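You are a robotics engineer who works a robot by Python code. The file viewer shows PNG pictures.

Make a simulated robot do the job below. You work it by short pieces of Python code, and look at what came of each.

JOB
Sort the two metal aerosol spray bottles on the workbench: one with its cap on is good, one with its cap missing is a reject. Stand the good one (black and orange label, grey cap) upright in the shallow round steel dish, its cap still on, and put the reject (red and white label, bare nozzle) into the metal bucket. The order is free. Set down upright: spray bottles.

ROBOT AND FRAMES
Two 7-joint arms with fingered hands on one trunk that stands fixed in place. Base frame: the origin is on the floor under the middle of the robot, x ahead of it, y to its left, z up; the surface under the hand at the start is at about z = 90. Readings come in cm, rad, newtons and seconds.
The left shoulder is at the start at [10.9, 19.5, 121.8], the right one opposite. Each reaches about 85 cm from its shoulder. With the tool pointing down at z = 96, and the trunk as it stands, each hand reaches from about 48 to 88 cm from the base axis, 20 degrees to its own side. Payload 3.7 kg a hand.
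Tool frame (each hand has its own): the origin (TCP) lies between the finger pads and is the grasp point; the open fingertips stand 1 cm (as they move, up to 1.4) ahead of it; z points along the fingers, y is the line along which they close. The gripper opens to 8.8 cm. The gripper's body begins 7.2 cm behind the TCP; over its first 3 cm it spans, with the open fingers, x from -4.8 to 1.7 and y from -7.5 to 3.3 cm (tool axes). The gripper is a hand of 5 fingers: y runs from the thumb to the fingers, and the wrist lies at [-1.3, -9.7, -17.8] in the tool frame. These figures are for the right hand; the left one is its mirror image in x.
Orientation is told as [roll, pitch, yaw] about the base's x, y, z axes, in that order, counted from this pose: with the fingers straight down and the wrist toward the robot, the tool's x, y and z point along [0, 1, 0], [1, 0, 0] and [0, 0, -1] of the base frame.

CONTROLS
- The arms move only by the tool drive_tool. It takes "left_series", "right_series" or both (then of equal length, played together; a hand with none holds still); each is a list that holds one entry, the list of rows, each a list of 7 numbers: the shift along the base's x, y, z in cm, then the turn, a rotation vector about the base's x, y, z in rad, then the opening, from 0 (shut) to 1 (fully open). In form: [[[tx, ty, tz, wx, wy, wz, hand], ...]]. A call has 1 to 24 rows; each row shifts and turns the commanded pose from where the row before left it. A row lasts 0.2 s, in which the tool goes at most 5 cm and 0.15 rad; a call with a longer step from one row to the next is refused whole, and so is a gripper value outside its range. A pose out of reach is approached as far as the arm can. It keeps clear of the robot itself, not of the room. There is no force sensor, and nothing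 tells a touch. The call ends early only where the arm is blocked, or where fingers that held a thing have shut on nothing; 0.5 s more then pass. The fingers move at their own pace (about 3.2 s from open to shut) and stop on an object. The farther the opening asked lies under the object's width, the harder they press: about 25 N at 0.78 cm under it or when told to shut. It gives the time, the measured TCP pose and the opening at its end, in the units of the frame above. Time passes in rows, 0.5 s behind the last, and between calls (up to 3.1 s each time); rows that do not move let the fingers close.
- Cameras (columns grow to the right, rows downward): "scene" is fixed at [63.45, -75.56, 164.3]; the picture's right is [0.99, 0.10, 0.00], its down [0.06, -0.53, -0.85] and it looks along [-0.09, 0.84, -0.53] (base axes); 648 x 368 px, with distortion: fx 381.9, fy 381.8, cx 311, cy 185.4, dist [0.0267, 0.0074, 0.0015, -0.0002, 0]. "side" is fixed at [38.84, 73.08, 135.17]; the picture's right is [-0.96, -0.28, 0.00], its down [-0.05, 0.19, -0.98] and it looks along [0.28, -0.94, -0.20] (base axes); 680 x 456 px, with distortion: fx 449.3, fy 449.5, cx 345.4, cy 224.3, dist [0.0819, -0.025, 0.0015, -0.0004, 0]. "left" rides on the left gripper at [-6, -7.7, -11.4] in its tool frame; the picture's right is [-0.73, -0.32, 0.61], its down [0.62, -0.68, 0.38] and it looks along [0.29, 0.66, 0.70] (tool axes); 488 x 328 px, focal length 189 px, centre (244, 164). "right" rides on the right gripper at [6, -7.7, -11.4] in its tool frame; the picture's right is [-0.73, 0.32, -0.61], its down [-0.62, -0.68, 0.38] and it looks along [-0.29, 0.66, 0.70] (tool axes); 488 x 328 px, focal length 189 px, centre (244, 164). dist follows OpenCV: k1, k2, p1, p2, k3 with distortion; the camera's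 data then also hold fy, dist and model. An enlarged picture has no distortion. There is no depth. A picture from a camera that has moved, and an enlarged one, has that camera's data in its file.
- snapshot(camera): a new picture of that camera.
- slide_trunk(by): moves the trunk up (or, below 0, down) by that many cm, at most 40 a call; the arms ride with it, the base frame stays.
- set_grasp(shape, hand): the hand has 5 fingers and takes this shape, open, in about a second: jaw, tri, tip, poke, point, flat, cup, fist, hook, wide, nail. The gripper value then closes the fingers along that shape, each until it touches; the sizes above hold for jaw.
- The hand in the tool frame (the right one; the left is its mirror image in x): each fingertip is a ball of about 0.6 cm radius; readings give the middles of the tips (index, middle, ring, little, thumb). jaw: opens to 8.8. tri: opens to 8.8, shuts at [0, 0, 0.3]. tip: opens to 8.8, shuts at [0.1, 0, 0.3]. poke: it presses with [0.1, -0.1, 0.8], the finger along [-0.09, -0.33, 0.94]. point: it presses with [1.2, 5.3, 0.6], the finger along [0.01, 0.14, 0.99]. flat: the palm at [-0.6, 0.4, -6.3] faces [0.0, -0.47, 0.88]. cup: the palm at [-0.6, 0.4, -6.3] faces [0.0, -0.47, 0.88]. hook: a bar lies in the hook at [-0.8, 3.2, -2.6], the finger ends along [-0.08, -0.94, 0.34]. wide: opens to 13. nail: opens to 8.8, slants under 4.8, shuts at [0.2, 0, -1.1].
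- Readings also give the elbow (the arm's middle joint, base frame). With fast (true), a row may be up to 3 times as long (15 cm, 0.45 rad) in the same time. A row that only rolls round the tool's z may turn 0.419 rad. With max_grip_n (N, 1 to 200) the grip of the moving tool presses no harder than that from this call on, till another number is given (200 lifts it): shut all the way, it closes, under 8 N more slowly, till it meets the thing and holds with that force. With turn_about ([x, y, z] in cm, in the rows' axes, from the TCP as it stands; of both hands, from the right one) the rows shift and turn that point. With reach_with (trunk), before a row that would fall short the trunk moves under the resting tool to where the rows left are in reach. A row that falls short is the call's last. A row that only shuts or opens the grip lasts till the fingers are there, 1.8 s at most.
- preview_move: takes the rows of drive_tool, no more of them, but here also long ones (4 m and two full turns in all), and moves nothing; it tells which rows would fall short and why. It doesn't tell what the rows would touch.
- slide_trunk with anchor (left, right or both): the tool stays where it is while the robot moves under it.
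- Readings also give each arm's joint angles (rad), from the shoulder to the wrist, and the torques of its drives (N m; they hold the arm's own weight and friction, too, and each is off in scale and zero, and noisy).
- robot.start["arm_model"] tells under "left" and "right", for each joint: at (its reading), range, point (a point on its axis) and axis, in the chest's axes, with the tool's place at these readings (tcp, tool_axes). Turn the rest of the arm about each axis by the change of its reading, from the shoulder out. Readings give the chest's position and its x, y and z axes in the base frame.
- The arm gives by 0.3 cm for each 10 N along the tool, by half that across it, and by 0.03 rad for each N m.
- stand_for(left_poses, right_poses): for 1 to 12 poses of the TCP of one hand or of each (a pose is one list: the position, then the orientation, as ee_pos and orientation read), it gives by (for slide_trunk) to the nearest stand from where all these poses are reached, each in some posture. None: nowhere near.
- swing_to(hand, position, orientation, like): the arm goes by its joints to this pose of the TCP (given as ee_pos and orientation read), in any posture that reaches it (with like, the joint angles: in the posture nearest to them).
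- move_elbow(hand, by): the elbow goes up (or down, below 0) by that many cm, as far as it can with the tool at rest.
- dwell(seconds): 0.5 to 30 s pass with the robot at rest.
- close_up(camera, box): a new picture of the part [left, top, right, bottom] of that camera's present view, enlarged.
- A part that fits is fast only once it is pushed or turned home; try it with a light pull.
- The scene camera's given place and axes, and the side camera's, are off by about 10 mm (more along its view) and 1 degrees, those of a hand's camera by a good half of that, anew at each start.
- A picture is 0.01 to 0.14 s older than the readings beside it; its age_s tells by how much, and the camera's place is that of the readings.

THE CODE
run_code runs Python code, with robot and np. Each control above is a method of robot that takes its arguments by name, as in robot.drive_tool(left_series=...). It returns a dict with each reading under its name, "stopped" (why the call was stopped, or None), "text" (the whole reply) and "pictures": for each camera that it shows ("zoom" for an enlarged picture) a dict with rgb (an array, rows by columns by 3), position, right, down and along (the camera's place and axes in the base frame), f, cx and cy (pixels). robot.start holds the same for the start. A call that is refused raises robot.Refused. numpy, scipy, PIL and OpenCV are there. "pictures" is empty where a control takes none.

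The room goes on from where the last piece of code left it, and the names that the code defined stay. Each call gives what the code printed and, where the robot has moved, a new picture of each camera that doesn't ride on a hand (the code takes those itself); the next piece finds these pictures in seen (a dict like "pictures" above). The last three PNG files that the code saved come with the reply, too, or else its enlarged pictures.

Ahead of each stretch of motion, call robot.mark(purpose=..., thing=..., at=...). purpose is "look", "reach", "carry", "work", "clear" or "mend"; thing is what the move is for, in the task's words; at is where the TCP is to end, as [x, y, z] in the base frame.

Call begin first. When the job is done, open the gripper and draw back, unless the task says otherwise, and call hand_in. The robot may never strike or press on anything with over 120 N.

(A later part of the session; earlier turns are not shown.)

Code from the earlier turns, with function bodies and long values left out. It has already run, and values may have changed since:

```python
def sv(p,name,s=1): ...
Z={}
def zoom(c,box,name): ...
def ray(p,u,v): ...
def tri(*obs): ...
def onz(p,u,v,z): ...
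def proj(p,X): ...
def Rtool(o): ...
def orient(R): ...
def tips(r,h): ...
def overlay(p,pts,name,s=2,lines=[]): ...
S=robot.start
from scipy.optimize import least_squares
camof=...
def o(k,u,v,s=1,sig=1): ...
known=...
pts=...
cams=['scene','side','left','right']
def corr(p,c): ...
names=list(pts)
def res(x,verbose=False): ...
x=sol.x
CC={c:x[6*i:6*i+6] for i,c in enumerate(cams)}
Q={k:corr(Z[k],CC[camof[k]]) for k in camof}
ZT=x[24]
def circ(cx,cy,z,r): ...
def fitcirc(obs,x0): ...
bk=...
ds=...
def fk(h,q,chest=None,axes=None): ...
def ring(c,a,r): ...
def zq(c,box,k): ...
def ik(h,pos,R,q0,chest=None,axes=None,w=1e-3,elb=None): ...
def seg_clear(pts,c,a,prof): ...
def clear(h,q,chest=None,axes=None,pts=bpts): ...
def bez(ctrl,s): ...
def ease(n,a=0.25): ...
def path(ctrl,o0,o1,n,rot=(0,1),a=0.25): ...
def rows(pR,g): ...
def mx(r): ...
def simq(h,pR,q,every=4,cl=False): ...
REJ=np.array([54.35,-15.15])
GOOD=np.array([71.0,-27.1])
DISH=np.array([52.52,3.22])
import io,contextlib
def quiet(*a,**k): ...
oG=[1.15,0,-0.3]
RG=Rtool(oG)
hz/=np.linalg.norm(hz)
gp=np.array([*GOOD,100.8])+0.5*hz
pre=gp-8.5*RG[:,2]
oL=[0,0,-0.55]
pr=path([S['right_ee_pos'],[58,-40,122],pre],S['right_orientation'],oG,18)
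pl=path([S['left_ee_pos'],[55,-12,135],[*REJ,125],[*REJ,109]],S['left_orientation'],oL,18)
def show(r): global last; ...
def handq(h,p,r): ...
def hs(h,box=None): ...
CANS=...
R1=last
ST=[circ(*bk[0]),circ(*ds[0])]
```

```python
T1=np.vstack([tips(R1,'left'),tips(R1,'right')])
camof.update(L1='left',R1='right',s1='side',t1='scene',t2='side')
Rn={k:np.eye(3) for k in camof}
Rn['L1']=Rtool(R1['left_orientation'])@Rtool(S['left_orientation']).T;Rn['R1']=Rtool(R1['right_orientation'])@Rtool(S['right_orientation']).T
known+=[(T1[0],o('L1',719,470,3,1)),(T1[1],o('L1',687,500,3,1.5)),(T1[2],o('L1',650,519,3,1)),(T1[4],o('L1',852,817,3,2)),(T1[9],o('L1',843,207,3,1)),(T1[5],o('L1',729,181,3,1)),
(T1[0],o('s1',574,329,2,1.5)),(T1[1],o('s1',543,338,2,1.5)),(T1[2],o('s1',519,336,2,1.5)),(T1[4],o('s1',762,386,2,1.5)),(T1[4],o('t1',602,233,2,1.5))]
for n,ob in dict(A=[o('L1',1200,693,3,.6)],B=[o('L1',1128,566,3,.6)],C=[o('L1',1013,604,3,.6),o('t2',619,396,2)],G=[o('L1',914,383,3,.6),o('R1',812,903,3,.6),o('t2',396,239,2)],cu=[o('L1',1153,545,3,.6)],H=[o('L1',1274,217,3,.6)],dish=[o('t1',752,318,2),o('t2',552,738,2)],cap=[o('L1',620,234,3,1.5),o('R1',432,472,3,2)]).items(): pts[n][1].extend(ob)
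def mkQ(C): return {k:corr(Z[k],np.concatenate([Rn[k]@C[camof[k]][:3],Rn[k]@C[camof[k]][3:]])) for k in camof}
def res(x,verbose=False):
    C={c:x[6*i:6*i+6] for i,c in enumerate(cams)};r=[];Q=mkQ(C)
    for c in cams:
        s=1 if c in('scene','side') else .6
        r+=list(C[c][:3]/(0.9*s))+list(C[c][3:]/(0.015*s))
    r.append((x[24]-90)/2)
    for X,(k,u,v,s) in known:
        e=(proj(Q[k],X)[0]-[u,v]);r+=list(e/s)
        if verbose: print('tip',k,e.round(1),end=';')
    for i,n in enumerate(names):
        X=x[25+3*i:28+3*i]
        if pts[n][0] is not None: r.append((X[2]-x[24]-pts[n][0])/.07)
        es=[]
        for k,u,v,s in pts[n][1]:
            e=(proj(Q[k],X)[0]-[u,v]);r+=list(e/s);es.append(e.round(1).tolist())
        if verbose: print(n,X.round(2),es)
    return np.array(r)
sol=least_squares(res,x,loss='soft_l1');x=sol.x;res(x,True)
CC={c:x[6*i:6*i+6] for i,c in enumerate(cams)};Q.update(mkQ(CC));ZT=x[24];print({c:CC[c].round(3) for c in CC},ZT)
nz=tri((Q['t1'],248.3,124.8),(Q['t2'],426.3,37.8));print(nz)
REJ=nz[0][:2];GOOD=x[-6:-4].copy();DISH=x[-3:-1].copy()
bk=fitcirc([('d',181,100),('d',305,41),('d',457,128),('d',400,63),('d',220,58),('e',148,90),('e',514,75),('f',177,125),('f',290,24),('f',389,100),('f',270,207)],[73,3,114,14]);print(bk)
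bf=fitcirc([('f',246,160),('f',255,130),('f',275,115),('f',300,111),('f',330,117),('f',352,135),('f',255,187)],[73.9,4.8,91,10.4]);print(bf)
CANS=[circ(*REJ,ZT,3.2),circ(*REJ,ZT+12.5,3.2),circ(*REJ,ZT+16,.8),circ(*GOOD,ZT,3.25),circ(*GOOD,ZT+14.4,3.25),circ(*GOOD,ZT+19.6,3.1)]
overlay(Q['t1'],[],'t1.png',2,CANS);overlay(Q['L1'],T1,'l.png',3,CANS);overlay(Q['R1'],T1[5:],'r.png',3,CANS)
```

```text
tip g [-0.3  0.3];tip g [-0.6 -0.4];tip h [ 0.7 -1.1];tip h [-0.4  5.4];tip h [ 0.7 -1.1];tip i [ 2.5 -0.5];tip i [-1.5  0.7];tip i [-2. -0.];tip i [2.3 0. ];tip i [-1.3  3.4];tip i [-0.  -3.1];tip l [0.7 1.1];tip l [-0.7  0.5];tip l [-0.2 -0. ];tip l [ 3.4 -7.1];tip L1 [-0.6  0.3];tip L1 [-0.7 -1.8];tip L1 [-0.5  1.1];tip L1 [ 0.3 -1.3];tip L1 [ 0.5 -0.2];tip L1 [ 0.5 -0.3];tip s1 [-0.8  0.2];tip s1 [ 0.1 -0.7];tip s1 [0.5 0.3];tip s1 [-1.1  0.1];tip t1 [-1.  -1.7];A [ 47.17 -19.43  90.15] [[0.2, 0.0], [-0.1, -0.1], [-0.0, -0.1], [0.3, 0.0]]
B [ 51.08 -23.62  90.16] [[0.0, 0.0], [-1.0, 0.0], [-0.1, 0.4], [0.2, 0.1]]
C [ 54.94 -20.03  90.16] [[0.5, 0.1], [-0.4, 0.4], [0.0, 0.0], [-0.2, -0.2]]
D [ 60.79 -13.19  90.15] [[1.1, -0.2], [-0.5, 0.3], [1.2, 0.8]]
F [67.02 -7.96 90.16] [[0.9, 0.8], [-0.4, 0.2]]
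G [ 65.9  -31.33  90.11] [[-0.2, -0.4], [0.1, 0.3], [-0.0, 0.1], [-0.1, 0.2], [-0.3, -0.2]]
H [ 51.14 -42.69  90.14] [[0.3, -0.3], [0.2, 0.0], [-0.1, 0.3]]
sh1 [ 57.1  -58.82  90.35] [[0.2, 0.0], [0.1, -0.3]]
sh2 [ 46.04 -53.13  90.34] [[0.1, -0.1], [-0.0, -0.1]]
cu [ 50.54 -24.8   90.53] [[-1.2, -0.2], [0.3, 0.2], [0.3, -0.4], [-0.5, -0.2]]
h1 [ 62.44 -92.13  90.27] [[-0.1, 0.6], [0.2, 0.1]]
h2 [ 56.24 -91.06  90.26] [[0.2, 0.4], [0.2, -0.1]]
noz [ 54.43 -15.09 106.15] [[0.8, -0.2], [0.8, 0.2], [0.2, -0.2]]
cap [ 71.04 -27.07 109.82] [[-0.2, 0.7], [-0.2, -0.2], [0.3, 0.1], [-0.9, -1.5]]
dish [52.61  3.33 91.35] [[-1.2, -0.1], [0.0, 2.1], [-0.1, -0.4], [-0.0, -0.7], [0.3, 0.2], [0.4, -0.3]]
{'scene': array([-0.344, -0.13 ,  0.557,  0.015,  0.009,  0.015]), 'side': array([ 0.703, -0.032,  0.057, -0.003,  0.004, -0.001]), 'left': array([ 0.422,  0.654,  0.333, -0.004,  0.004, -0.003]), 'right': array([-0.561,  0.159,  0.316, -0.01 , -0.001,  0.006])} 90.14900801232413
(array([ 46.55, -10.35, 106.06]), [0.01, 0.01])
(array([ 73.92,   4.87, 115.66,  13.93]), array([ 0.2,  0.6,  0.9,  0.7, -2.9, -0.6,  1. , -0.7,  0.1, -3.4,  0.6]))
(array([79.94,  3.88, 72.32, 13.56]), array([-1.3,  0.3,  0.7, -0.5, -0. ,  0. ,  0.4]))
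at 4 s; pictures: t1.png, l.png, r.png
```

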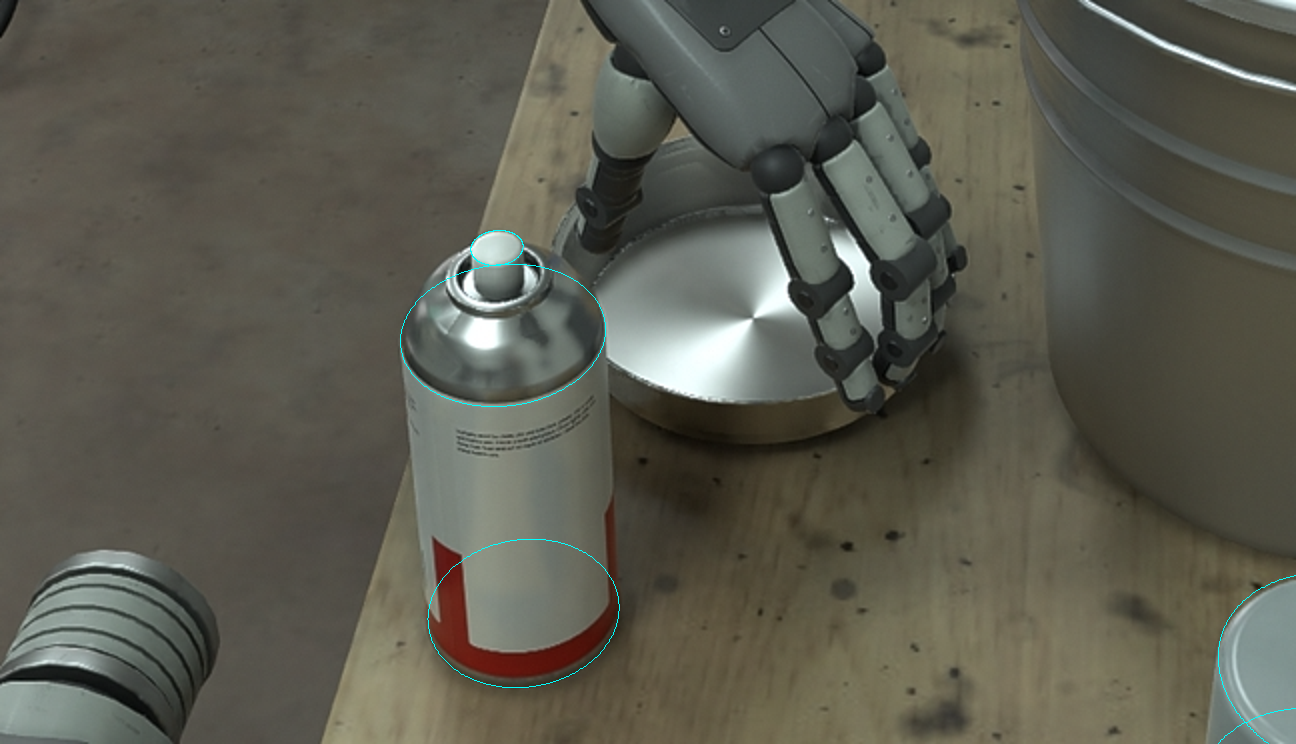

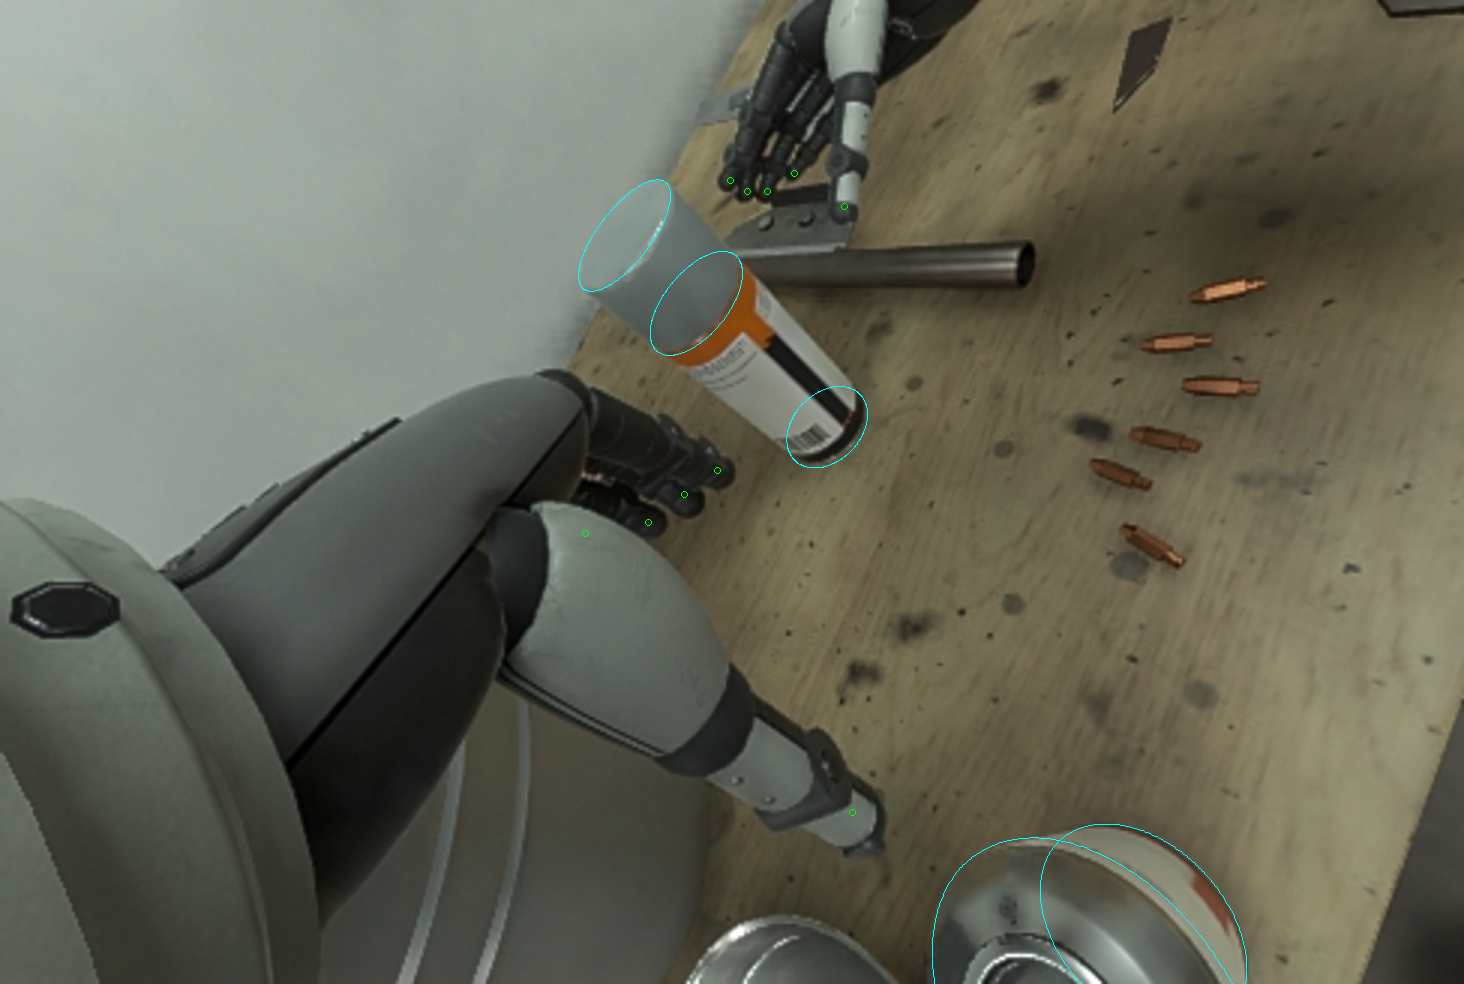

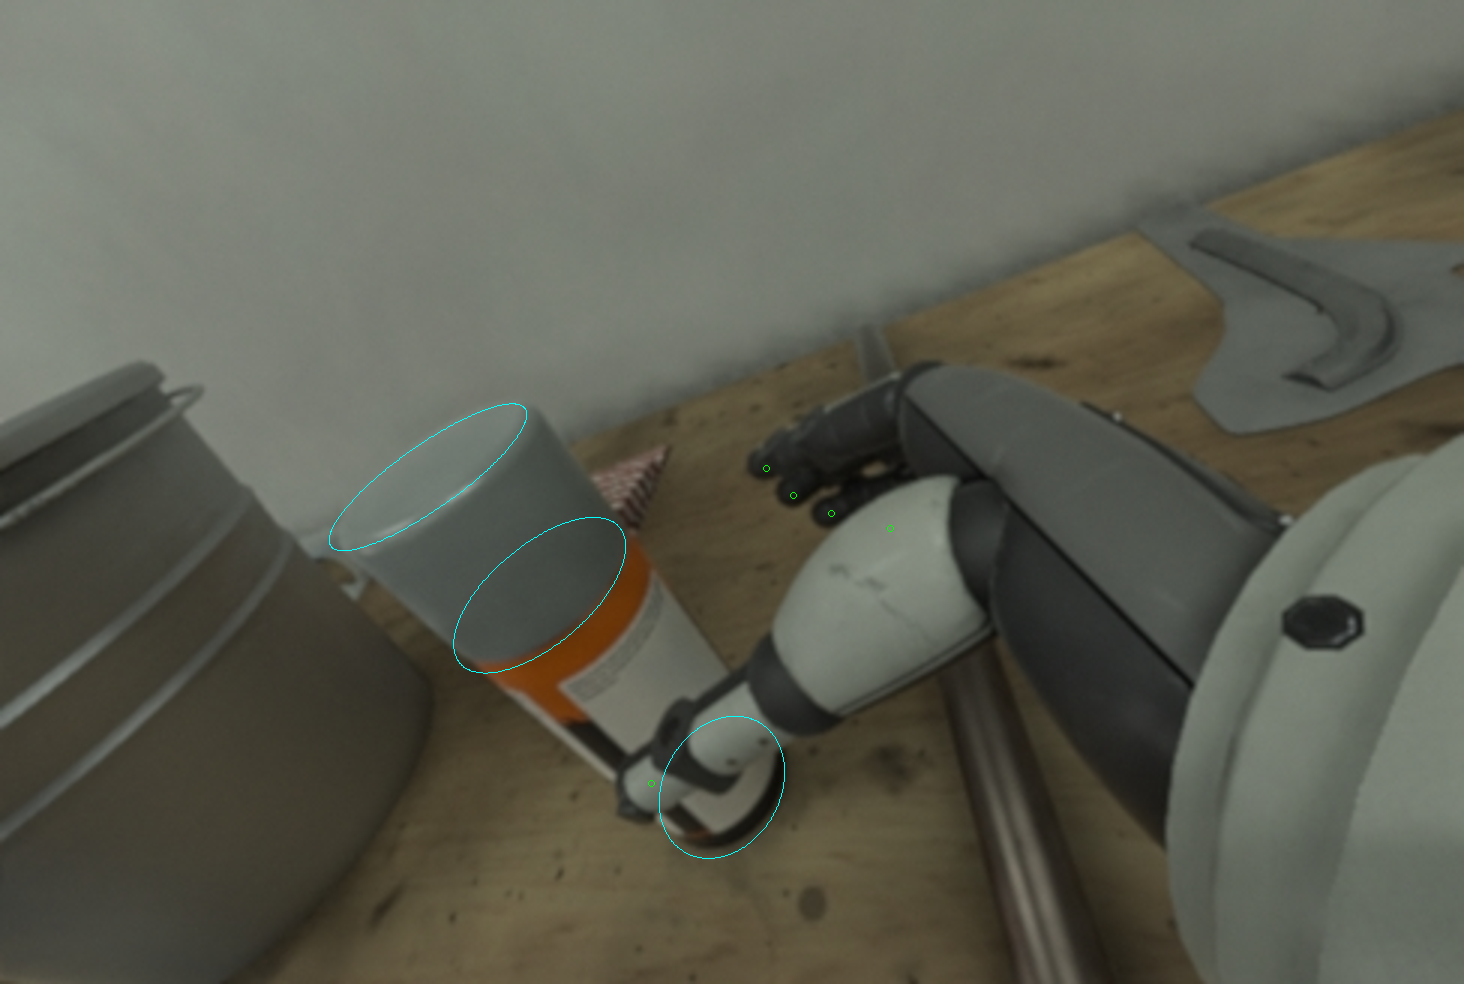

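```python
BK=np.array([73.95,4.85])
bpts=np.vstack([circ(*BK,z,r)[::3] for z,r in [(116.1,13.6),(115.6,14),(114.5,12.7)]+[(z,10.2+(z-90)*2.5/24.5) for z in np.arange(91,114.5,1.5)]])
for pit in [0,0.1,0.18]:
  for yaw in [-0.4,-0.2]:
    for off in [(3.2,0),(2,0),(0.5,0)]:
        pos=np.array([*(BK+off),101.6]);R=Rtool([0,pit,yaw]);out=[]
        for e in [123,129]:
            q,er=ik('left',pos,R,np.array([1.9,.2,-1.9,1.05,1.4,-.8,.75]),elb=e);c=clear('left',q,pts=bpts);out.append(float(c['fore']))
        print(pit,yaw,off,out,[float(c[k]) for k in ['wrist','fl','cam']],q.round(2))
```

```text
0 -0.4 (3.2, 0) [0.4, 1.8] [3.2, 4.0, 2.6] [ 2.05  0.2  -2.29  1.02  1.97 -0.57  0.34]
0 -0.4 (2, 0) [0.3, 1.4] [2.4, 3.1, 1.4] [ 2.05  0.25 -2.23  1.11  1.82 -0.59  0.45]
0 -0.4 (0.5, 0) [0.2, 1.0] [1.4, 2.1, 0.0] [ 2.05  0.31 -2.17  1.21  1.68 -0.62  0.56]
0 -0.2 (3.2, 0) [0.2, 1.9] [3.5, 4.3, 2.3] [ 2.05  0.19 -2.26  1.06  1.7  -0.65  0.74]
0 -0.2 (2, 0) [0.4, 1.5] [2.6, 3.3, 1.3] [ 2.04  0.24 -2.2   1.14  1.59 -0.69  0.82]
0 -0.2 (0.5, 0) [0.2, 1.1] [1.4, 2.1, -0.0] [ 2.04  0.29 -2.15  1.24  1.48 -0.72  0.9 ]
0.1 -0.4 (3.2, 0) [0.0, 1.5] [5.1, 5.7, 3.5] [ 2.05  0.11 -2.39  0.87  2.25 -0.68  0.15]
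0.1 -0.4 (2, 0) [0.1, 1.9] [4.4, 5.1, 2.5] [ 2.05  0.18 -2.28  0.98  2.05 -0.69  0.27]
0.1 -0.4 (0.5, 0) [1.1, 2.3] [3.3, 4.0, 1.1] [ 2.04  0.24 -2.19  1.09  1.88 -0.72  0.39]
0.1 -0.2 (3.2, 0) [0.0, 1.4] [5.5, 6.2, 3.2] [ 2.05  0.11 -2.34  0.91  2.   -0.72  0.52]
0.1 -0.2 (2, 0) [0.0, 1.8] [4.5, 5.3, 2.3] [ 2.05  0.18 -2.24  1.01  1.84 -0.75  0.62]
0.1 -0.2 (0.5, 0) [0.7, 2.4] [3.4, 4.1, 1.0] [ 2.04  0.24 -2.17  1.12  1.7  -0.79  0.72]
0.18 -0.4 (3.2, 0) [0.0, 2.0] [6.5, 6.7, 4.3] [ 2.05  0.01 -2.57  0.72  2.56 -0.77 -0.02]
0.18 -0.4 (2, 0) [0.0, 1.8] [5.9, 6.4, 3.2] [ 2.05  0.09 -2.38  0.85  2.28 -0.77  0.13]
0.18 -0.4 (0.5, 0) [0.1, 2.0] [4.9, 5.4, 1.9] [ 2.04  0.18 -2.24  0.98  2.04 -0.8   0.27]
0.18 -0.2 (3.2, 0) [0.0, 2.1] [6.9, 7.3, 3.8] [ 2.06  0.01 -2.52  0.77  2.35 -0.78  0.32]
0.18 -0.2 (2, 0) [0.0, 1.8] [6.1, 6.6, 3.0] [ 2.05  0.1  -2.33  0.88  2.08 -0.81  0.46]
0.18 -0.2 (0.5, 0) [0.0, 1.9] [4.9, 5.5, 1.9] [ 2.04  0.18 -2.22  1.01  1.88 -0.84  0.58]
at 4 s; pictures: none, as the robot has not moved
```

```python
cmd={'left':(pl[0][-1].copy(),list(oL)),'right':(pr[0][-1].copy(),list(oG))}
def plan(h,ctrl,o1=None,n=8,**k):
    p0,o0=cmd[h];o1=o0 if o1 is None else o1
    return path([p0]+list(ctrl),o0,o1,n,**k)
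def run(h,pR,g,**k):
    r=robot.drive_tool(**{h+'_series':[rows(pR,g)]},**k);cmd[h]=(pR[0][-1].copy(),list(orient(pR[1][-1])));show(r);return r
gl=REJ-0.15*Rtool(oL)[:2,0]-[0.05,0.03]
pp=plan('left',[[*gl,109.8],[*gl,109.5],[*gl,105]],n=8)
for p,R in zip(*pp):
    t=p+R@np.array([0,-5,.15]);print(p.round(1),'thumb r',np.linalg.norm(t[:2]-REJ).round(1),'z',(t[2]-.6).round(1))
pv=robot.preview_move(left_series=[rows(pp,1)+[[0,0,-3.7,0,0,0,1]]]);print(pv['text'])
if pv['text'].startswith('every'):
    robot.mark(purpose='reach',thing='reject spray bottle',at=[*map(float,gl),101.4])
    run('left',pp,1)
    overlay(hs('left'),tips(last,'left'),'l.png',3,CANS)
    overlay(zq('scene',[215,200,335,320],'t1b'),tips(last,'left'),'t1.png',2,CANS)
    overlay(zq('side',[370,250,490,380],'t2b'),tips(last,'left'),'t2.png',2,CANS)
```

```text
[ 54.4 -15.2 109. ] thumb r 4.2 z 108.2
[ 53.9 -14.9 109. ] thumb r 3.6 z 108.3
[ 52.6 -14.1 109.2] thumb r 2.1 z 108.4
[ 50.8 -13.1 109.3] thumb r 0.1 z 108.6
[ 49.  -12.  109.3] thumb r 2.1 z 108.6
[ 47.2 -11.  108.9] thumb r 4.1 z 108.1
[ 46.5 -10.5 107.1] thumb r 5.0 z 106.3
[ 46.4 -10.5 105.5] thumb r 5.0 z 104.8
[ 46.4 -10.5 105. ] thumb r 5.0 z 104.2
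every row is in reach
left fingertips at the last pose, as now bent (base frame): [[50.5, -13.4, 101.3], [51.3, -12.3, 101.2], [52.0, -11.1, 101.4], [52.5, -9.9, 103.0], [42.3, -7.8, 101.4]]
t 6.2 stopped None chest [8.93, 0.01, 122.24]
left [46.61, -10.46, 105.21] [0.003, 0.0, -0.554] gap 8.77 q [1.798, 0.293, -1.56, 2.108, 0.981, -1.393, 1.319] el [43.65, 25.91, 122.88] 
  tq [12.78, -0.56, 7.28, -1.29, -0.6, -0.14, -0.04] 
  tips [[-0.49, 4.87, 0.18], [0.91, 5.12, 0.27], [2.36, 4.97, -0.03], [3.63, 4.81, -1.58], [0.0, -4.99, 0.15]]
right [68.72, -34.14, 104.34] [1.15, 0.0, -0.296] gap 8.78 q [1.098, 1.164, -0.977, 1.389, -0.819, 0.489, -2.913] el [23.64, -49.08, 113.41] 
  tq [11.47, 9.34, 8.9, 1.67, 0.36, -0.16, 0.06] 
  tips [[0.48, 4.84, 0.2], [-0.91, 4.94, 0.37], [-2.3, 5.05, -0.06], [-3.63, 4.8, -1.54], [0.02, -4.98, 0.12]]
at 6 s; pictures: scene, side, l.png, t1.png, t2.png
```

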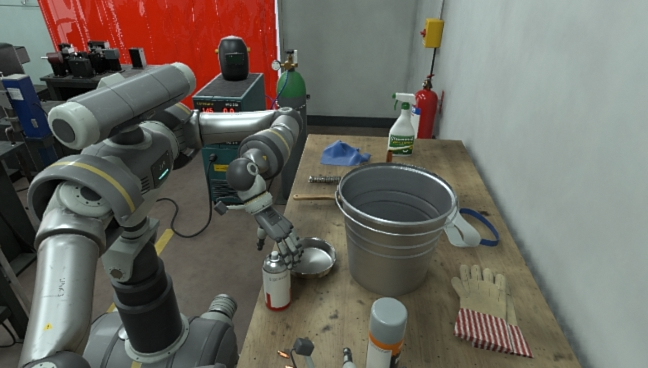

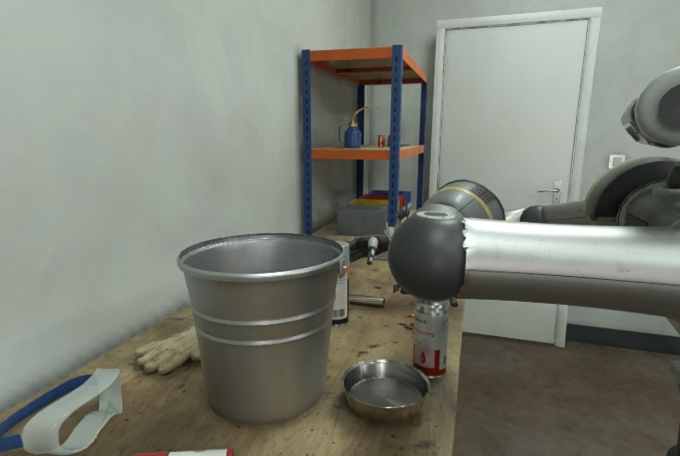

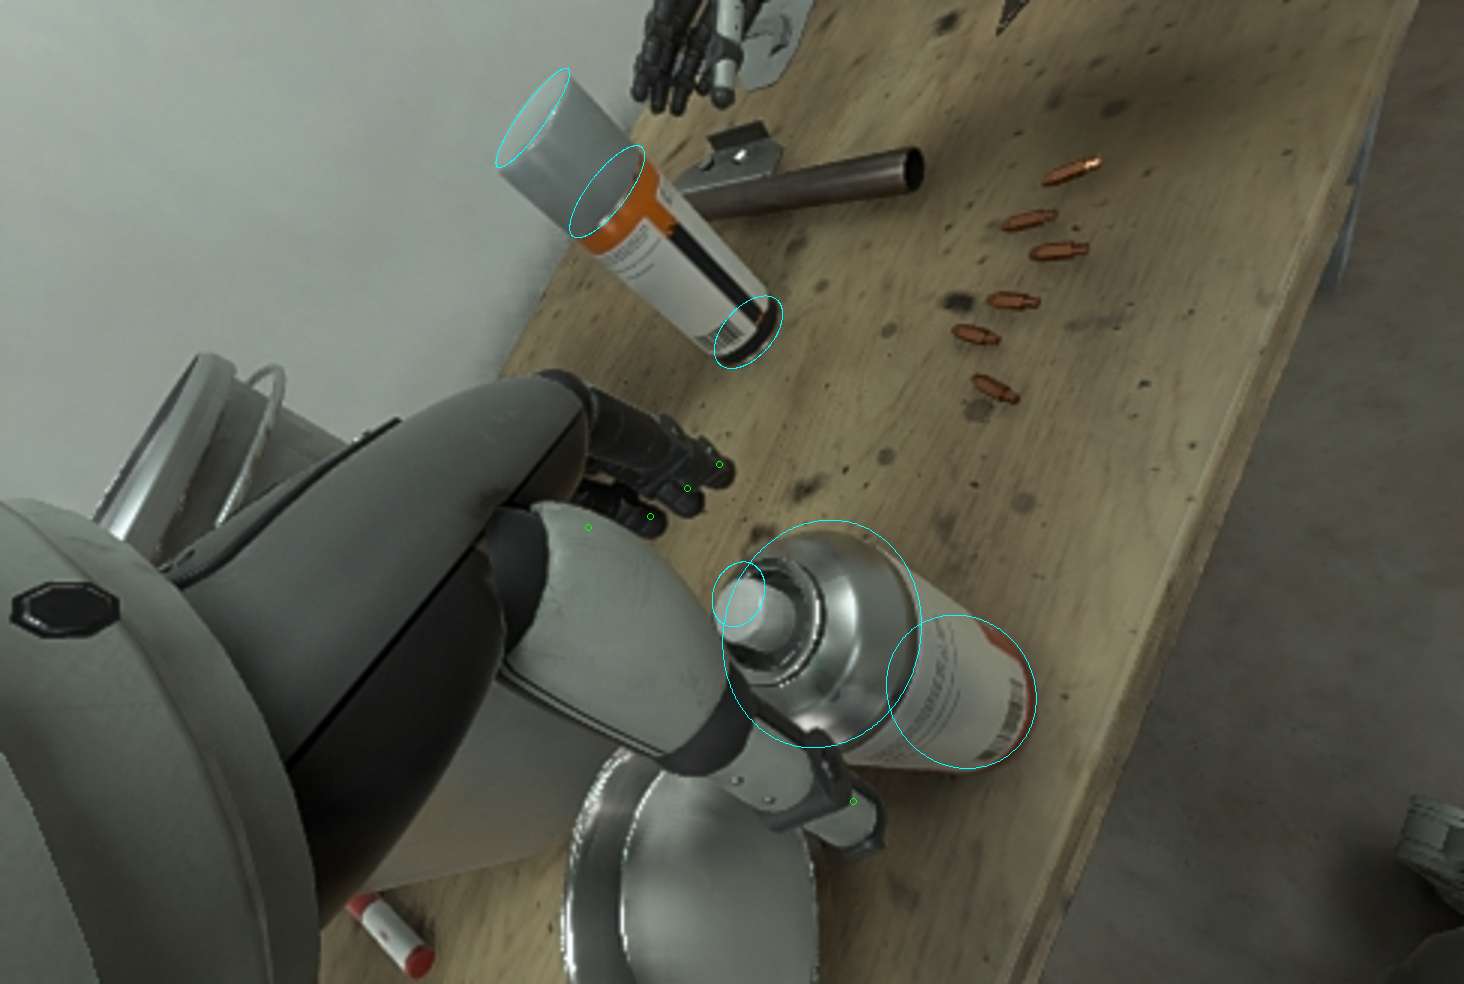

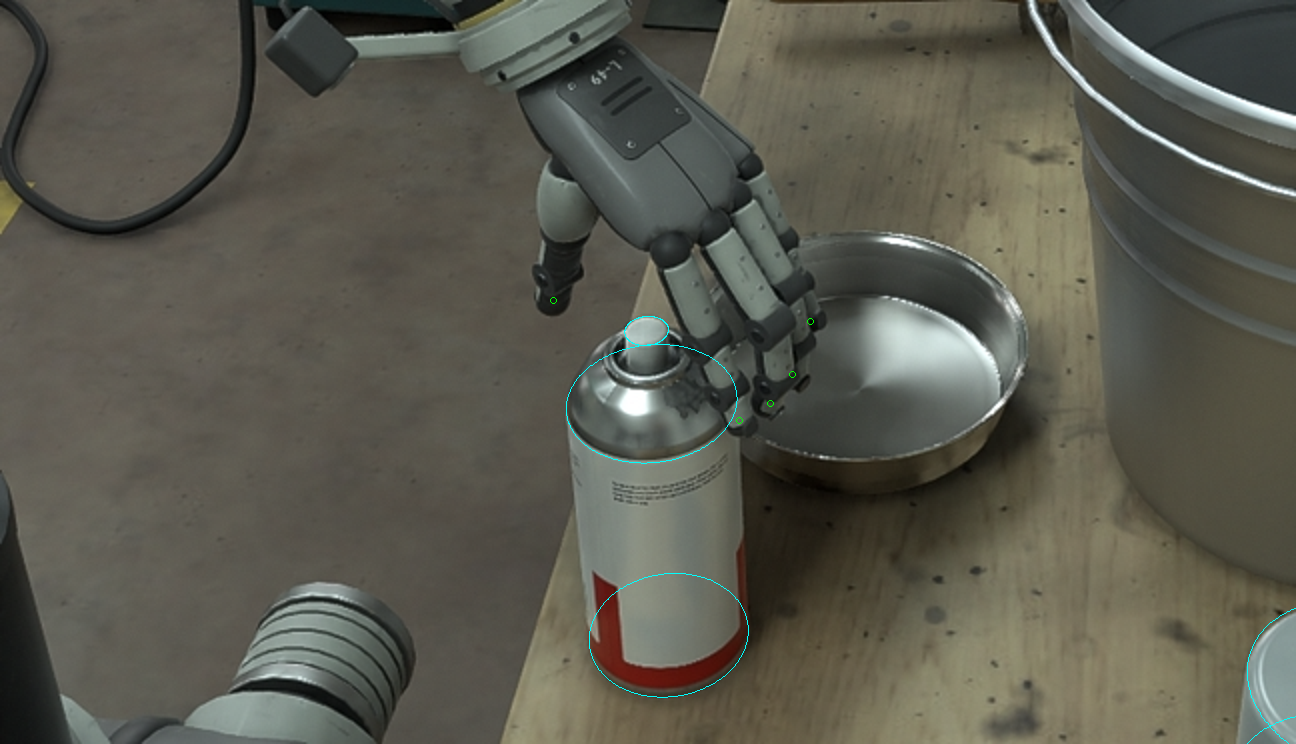

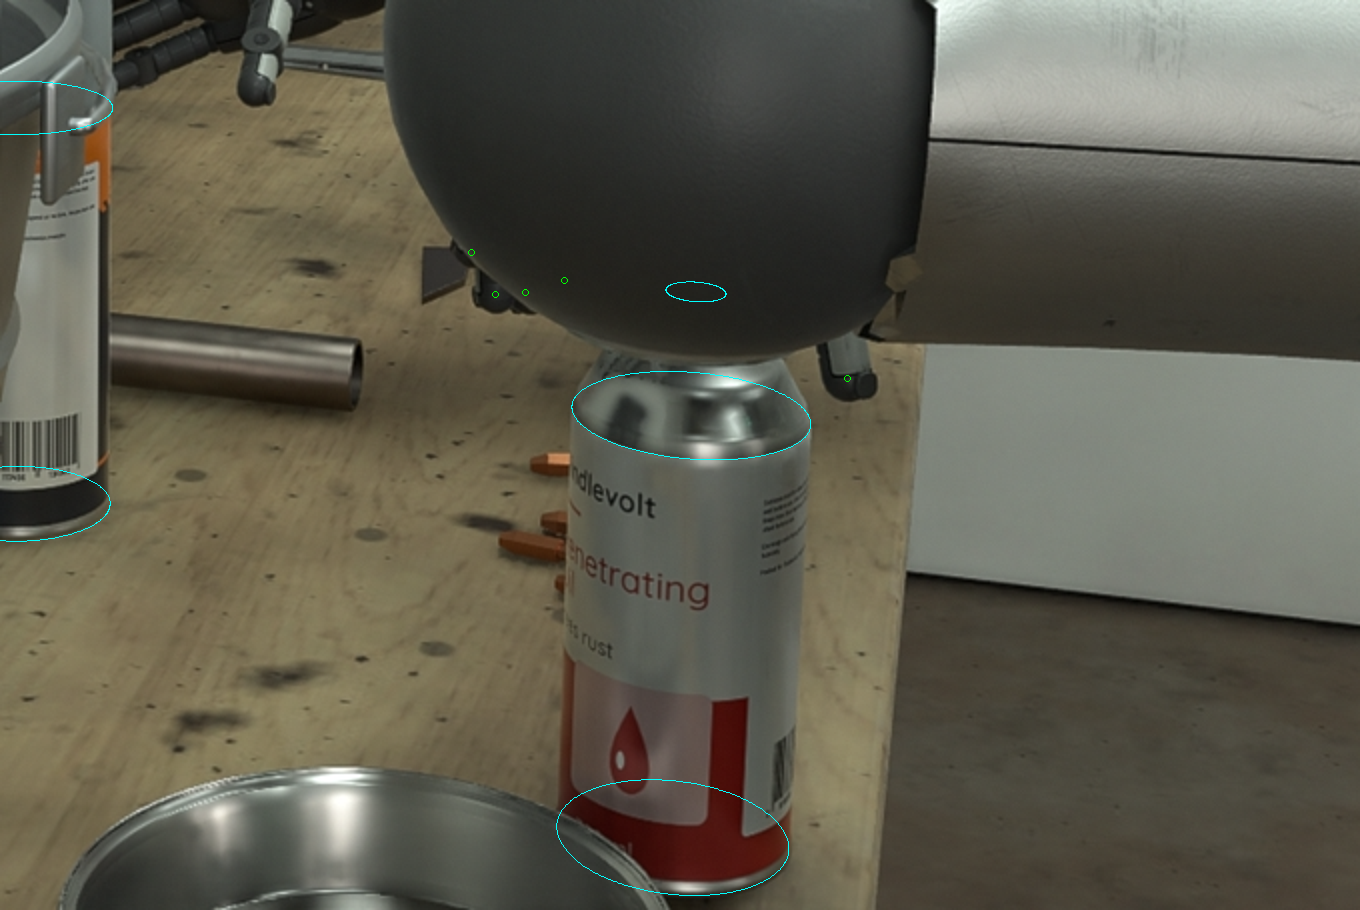

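```python
pp=plan('left',[[*gl,101.4]],n=4)
rr=rows(pp,1)+[[0,0,0,0,0,0,0.0]]
r=robot.drive_tool(left_series=[rr],max_grip_n=25);cmd['left']=(pp[0][-1].copy(),list(oL));show(r);RGL=r
overlay(hs('left'),tips(last,'left'),'l.png',3,CANS)
Lg=robot.snapshot(camera='left')['pictures']['left']
overlay(zq('scene',[225,220,335,320],'t1b'),tips(last,'left'),'t1.png',2,CANS)
overlay(zq('side',[370,260,490,385],'t2b'),tips(last,'left'),'t2.png',2,CANS)
```

```text
t 9.2 stopped None chest [8.94, 0.01, 122.22]
left [46.51, -10.4, 101.55] [0.003, 0.0, -0.554] gap 5.67 q [1.744, 0.291, -1.627, 2.108, 0.89, -1.358, 1.347] el [43.64, 26.26, 120.75] 
  tq [13.91, -0.17, 7.46, -1.12, -0.74, -0.06, -0.07] 
  tips [[-0.5, 3.51, 0.34], [0.89, 3.57, 0.32], [2.41, 3.17, 0.07], [3.53, 2.82, -0.9], [-0.05, -3.56, 0.28]]
right [68.72, -34.14, 104.33] [1.15, 0.0, -0.296] gap 8.78 q [1.098, 1.166, -0.977, 1.389, -0.819, 0.487, -2.913] el [23.64, -49.08, 113.41] 
  tq [11.62, 9.16, 9.0, 1.85, 0.32, -0.17, 0.1] 
  tips [[0.48, 4.84, 0.2], [-0.91, 4.94, 0.37], [-2.3, 5.05, -0.06], [-3.63, 4.8, -1.54], [0.02, -4.98, 0.12]]
at 9 s; pictures: scene, side, l.png, t1.png, t2.png
```

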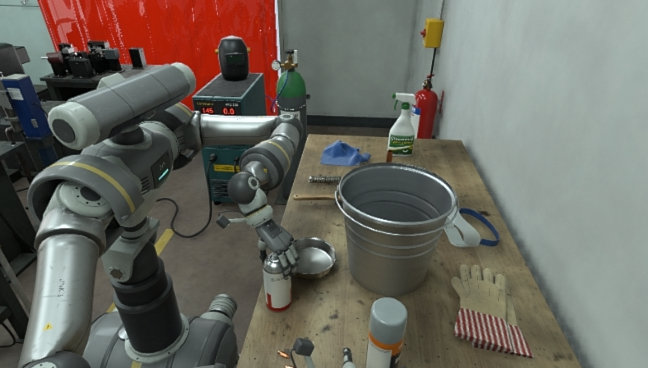

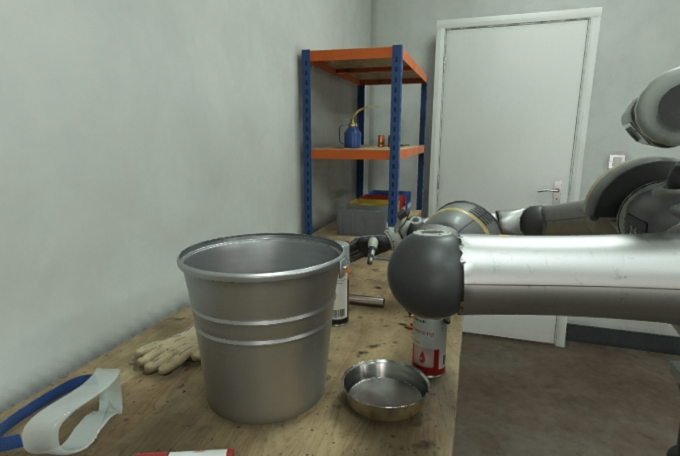

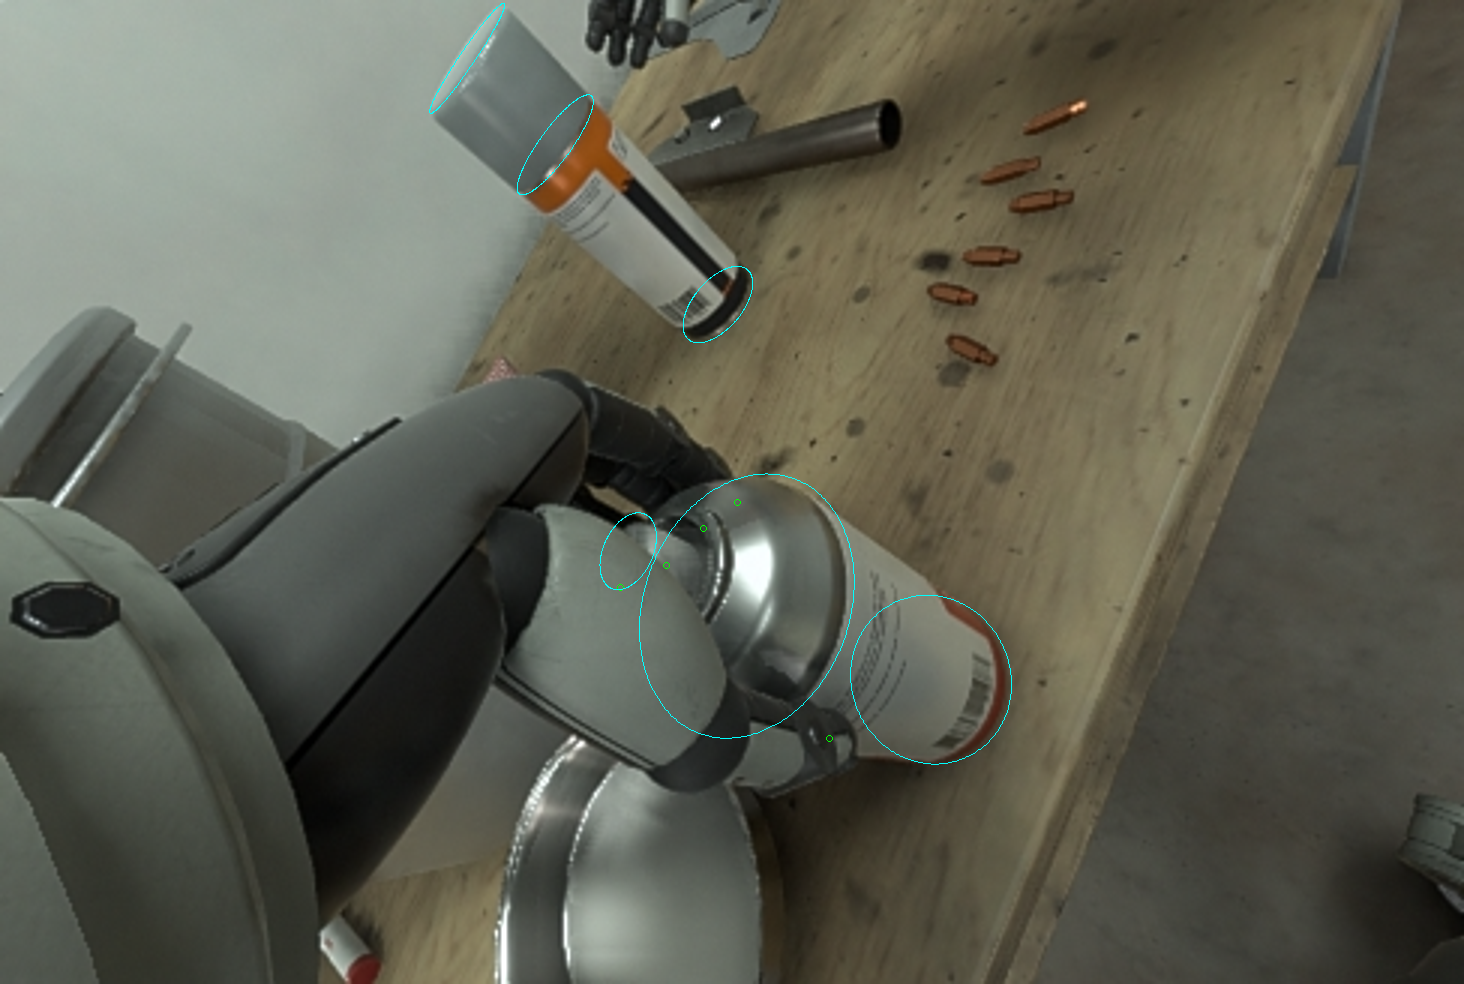

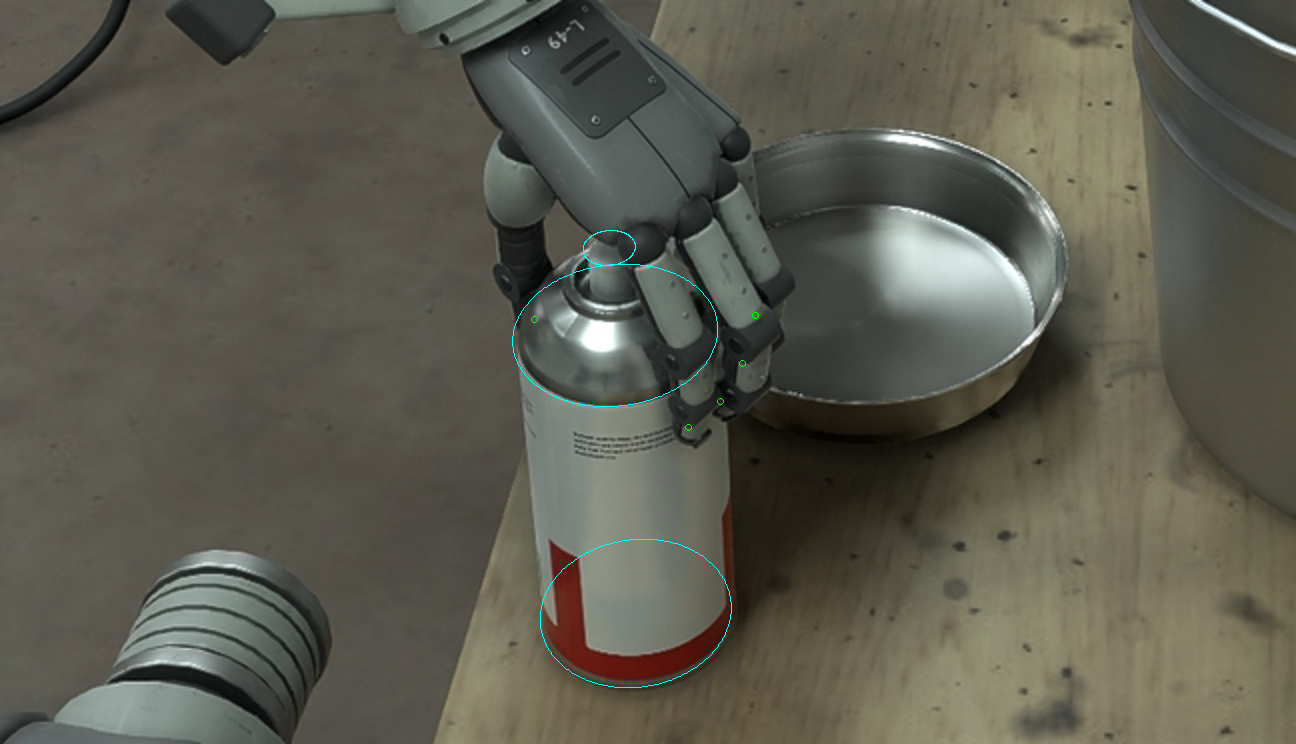

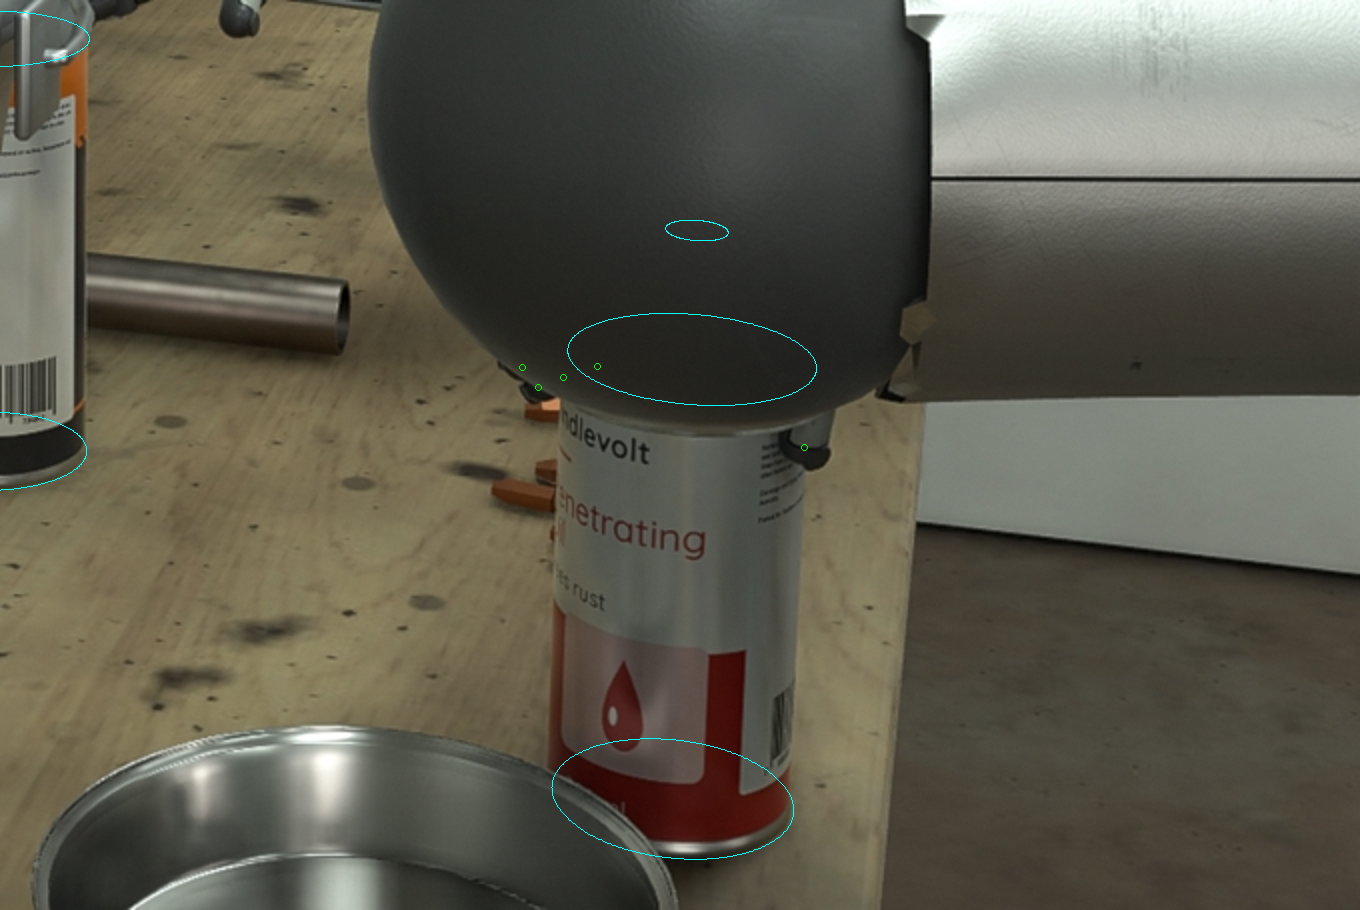

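```python
PB=BK+[3.1,0.0];oB=[0,0,-0.3]
robot.mark(purpose='carry',thing='reject spray bottle into the metal bucket',at=[*map(float,PB),102.0])
run('left',plan('left',[[*gl,106],[*(gl+[0.6,0.2]),110]],n=6),0)
def canm(h,r,off,hs_,rad):
    c=np.array(r[h+'_ee_pos'])+Rtool(r[h+'_orientation'])@off
    return [circ(c[0],c[1],c[2]+z,ra) for z,ra in zip(hs_,rad)]
offL=Rtool(RGL['left_orientation']).T@(np.array([REJ[0]+.05,REJ[1],ZT])-RGL['left_ee_pos']);print(offL)
rejm=lambda:canm('left',last,offL,[0,12.5,15.95],[3.1,3.15,.8])
overlay(hs('left'),tips(last,'left'),'l.png',3,rejm())
overlay(zq('scene',[225,190,335,300],'t1b'),tips(last,'left'),'t1.png',2,rejm())
pp=plan('left',[[49,-9.5,138],[70,1.5,139],[*PB,131],[*PB,119]],oB,n=20)
for p,R in zip(*pp):
    c=p+R@offL;print(p.round(1),round(seg_clear(bpts,c,np.array([0,0,1.]),[(0,3.2),(16,3.2)]),1))
print(mx(rows(pp,0)),robot.preview_move(left_series=[rows(pp,0)+[[0,0,-17.3,0,0,0,0]]])['text'])
```

```text
t 10.8 stopped None chest [8.92, -0.0, 122.26]
left [47.05, -10.22, 110.17] [0.003, 0.002, -0.554] gap 5.55 q [1.881, 0.298, -1.482, 2.08, 1.114, -1.419, 1.269] el [43.26, 26.39, 125.84] 
  tq [14.36, -0.38, 8.81, -2.87, -0.76, -0.01, -0.12] 
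  tips [[-0.5, 3.51, 0.34], [0.89, 3.57, 0.32], [2.28, 3.11, 0.0], [3.53, 2.82, -0.9], [-0.05, -3.56, 0.28]]
right [68.74, -34.17, 104.36] [1.15, 0.0, -0.296] gap 8.78 q [1.098, 1.164, -0.977, 1.386, -0.819, 0.489, -2.913] el [23.64, -49.08, 113.41] 
  tq [11.33, 8.77, 8.84, 1.51, 0.34, -0.17, 0.09] 
  tips [[0.48, 4.84, 0.2], [-0.91, 4.94, 0.37], [-2.3, 5.05, -0.06], [-3.63, 4.8, -1.54], [0.02, -4.98, 0.12]]
[ 0.0556664   0.05023377 11.40121029]
[ 47.  -10.3 110. ] 13.7
[ 47.  -10.3 110.4] 13.6
[ 47.2 -10.3 111.5] 13.5
[ 47.4 -10.1 113.4] 13.2
[ 47.8  -9.9 116. ] 12.7
[ 48.7  -9.5 119.3] 11.8
[ 50.   -8.8 122.7] 10.3
[ 51.8  -7.9 126. ] 8.3
[ 54.1  -6.8 128.8] 6.0
[ 56.7  -5.4 131.1] 4.8
[ 59.8  -3.9 132.7] 5.2
[ 63.   -2.2 133.6] 6.1
[ 66.4  -0.5 133.6] 6.2
[ 69.7   1.2 132.7] 7.1
[ 72.6   2.6 130.8] 8.5
[ 74.9   3.8 128. ] 8.3
[ 76.2   4.5 125. ] 7.0
[ 76.8   4.7 122.4] 6.2
[ 77.    4.8 120.5] 5.8
[ 77.    4.8 119.4] 5.6
[ 77.    4.8 119. ] 5.6
(np.float64(3.79), np.float64(0.017)) every row is in reach
left fingertips at the last pose, as now bent (base frame): [[80.5, 3.3, 101.6], [80.9, 4.8, 101.6], [80.8, 6.1, 101.9], [81.0, 7.4, 102.8], [73.8, 5.8, 101.6]]
at 11 s; pictures: scene, side, l.png, t1.png
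```

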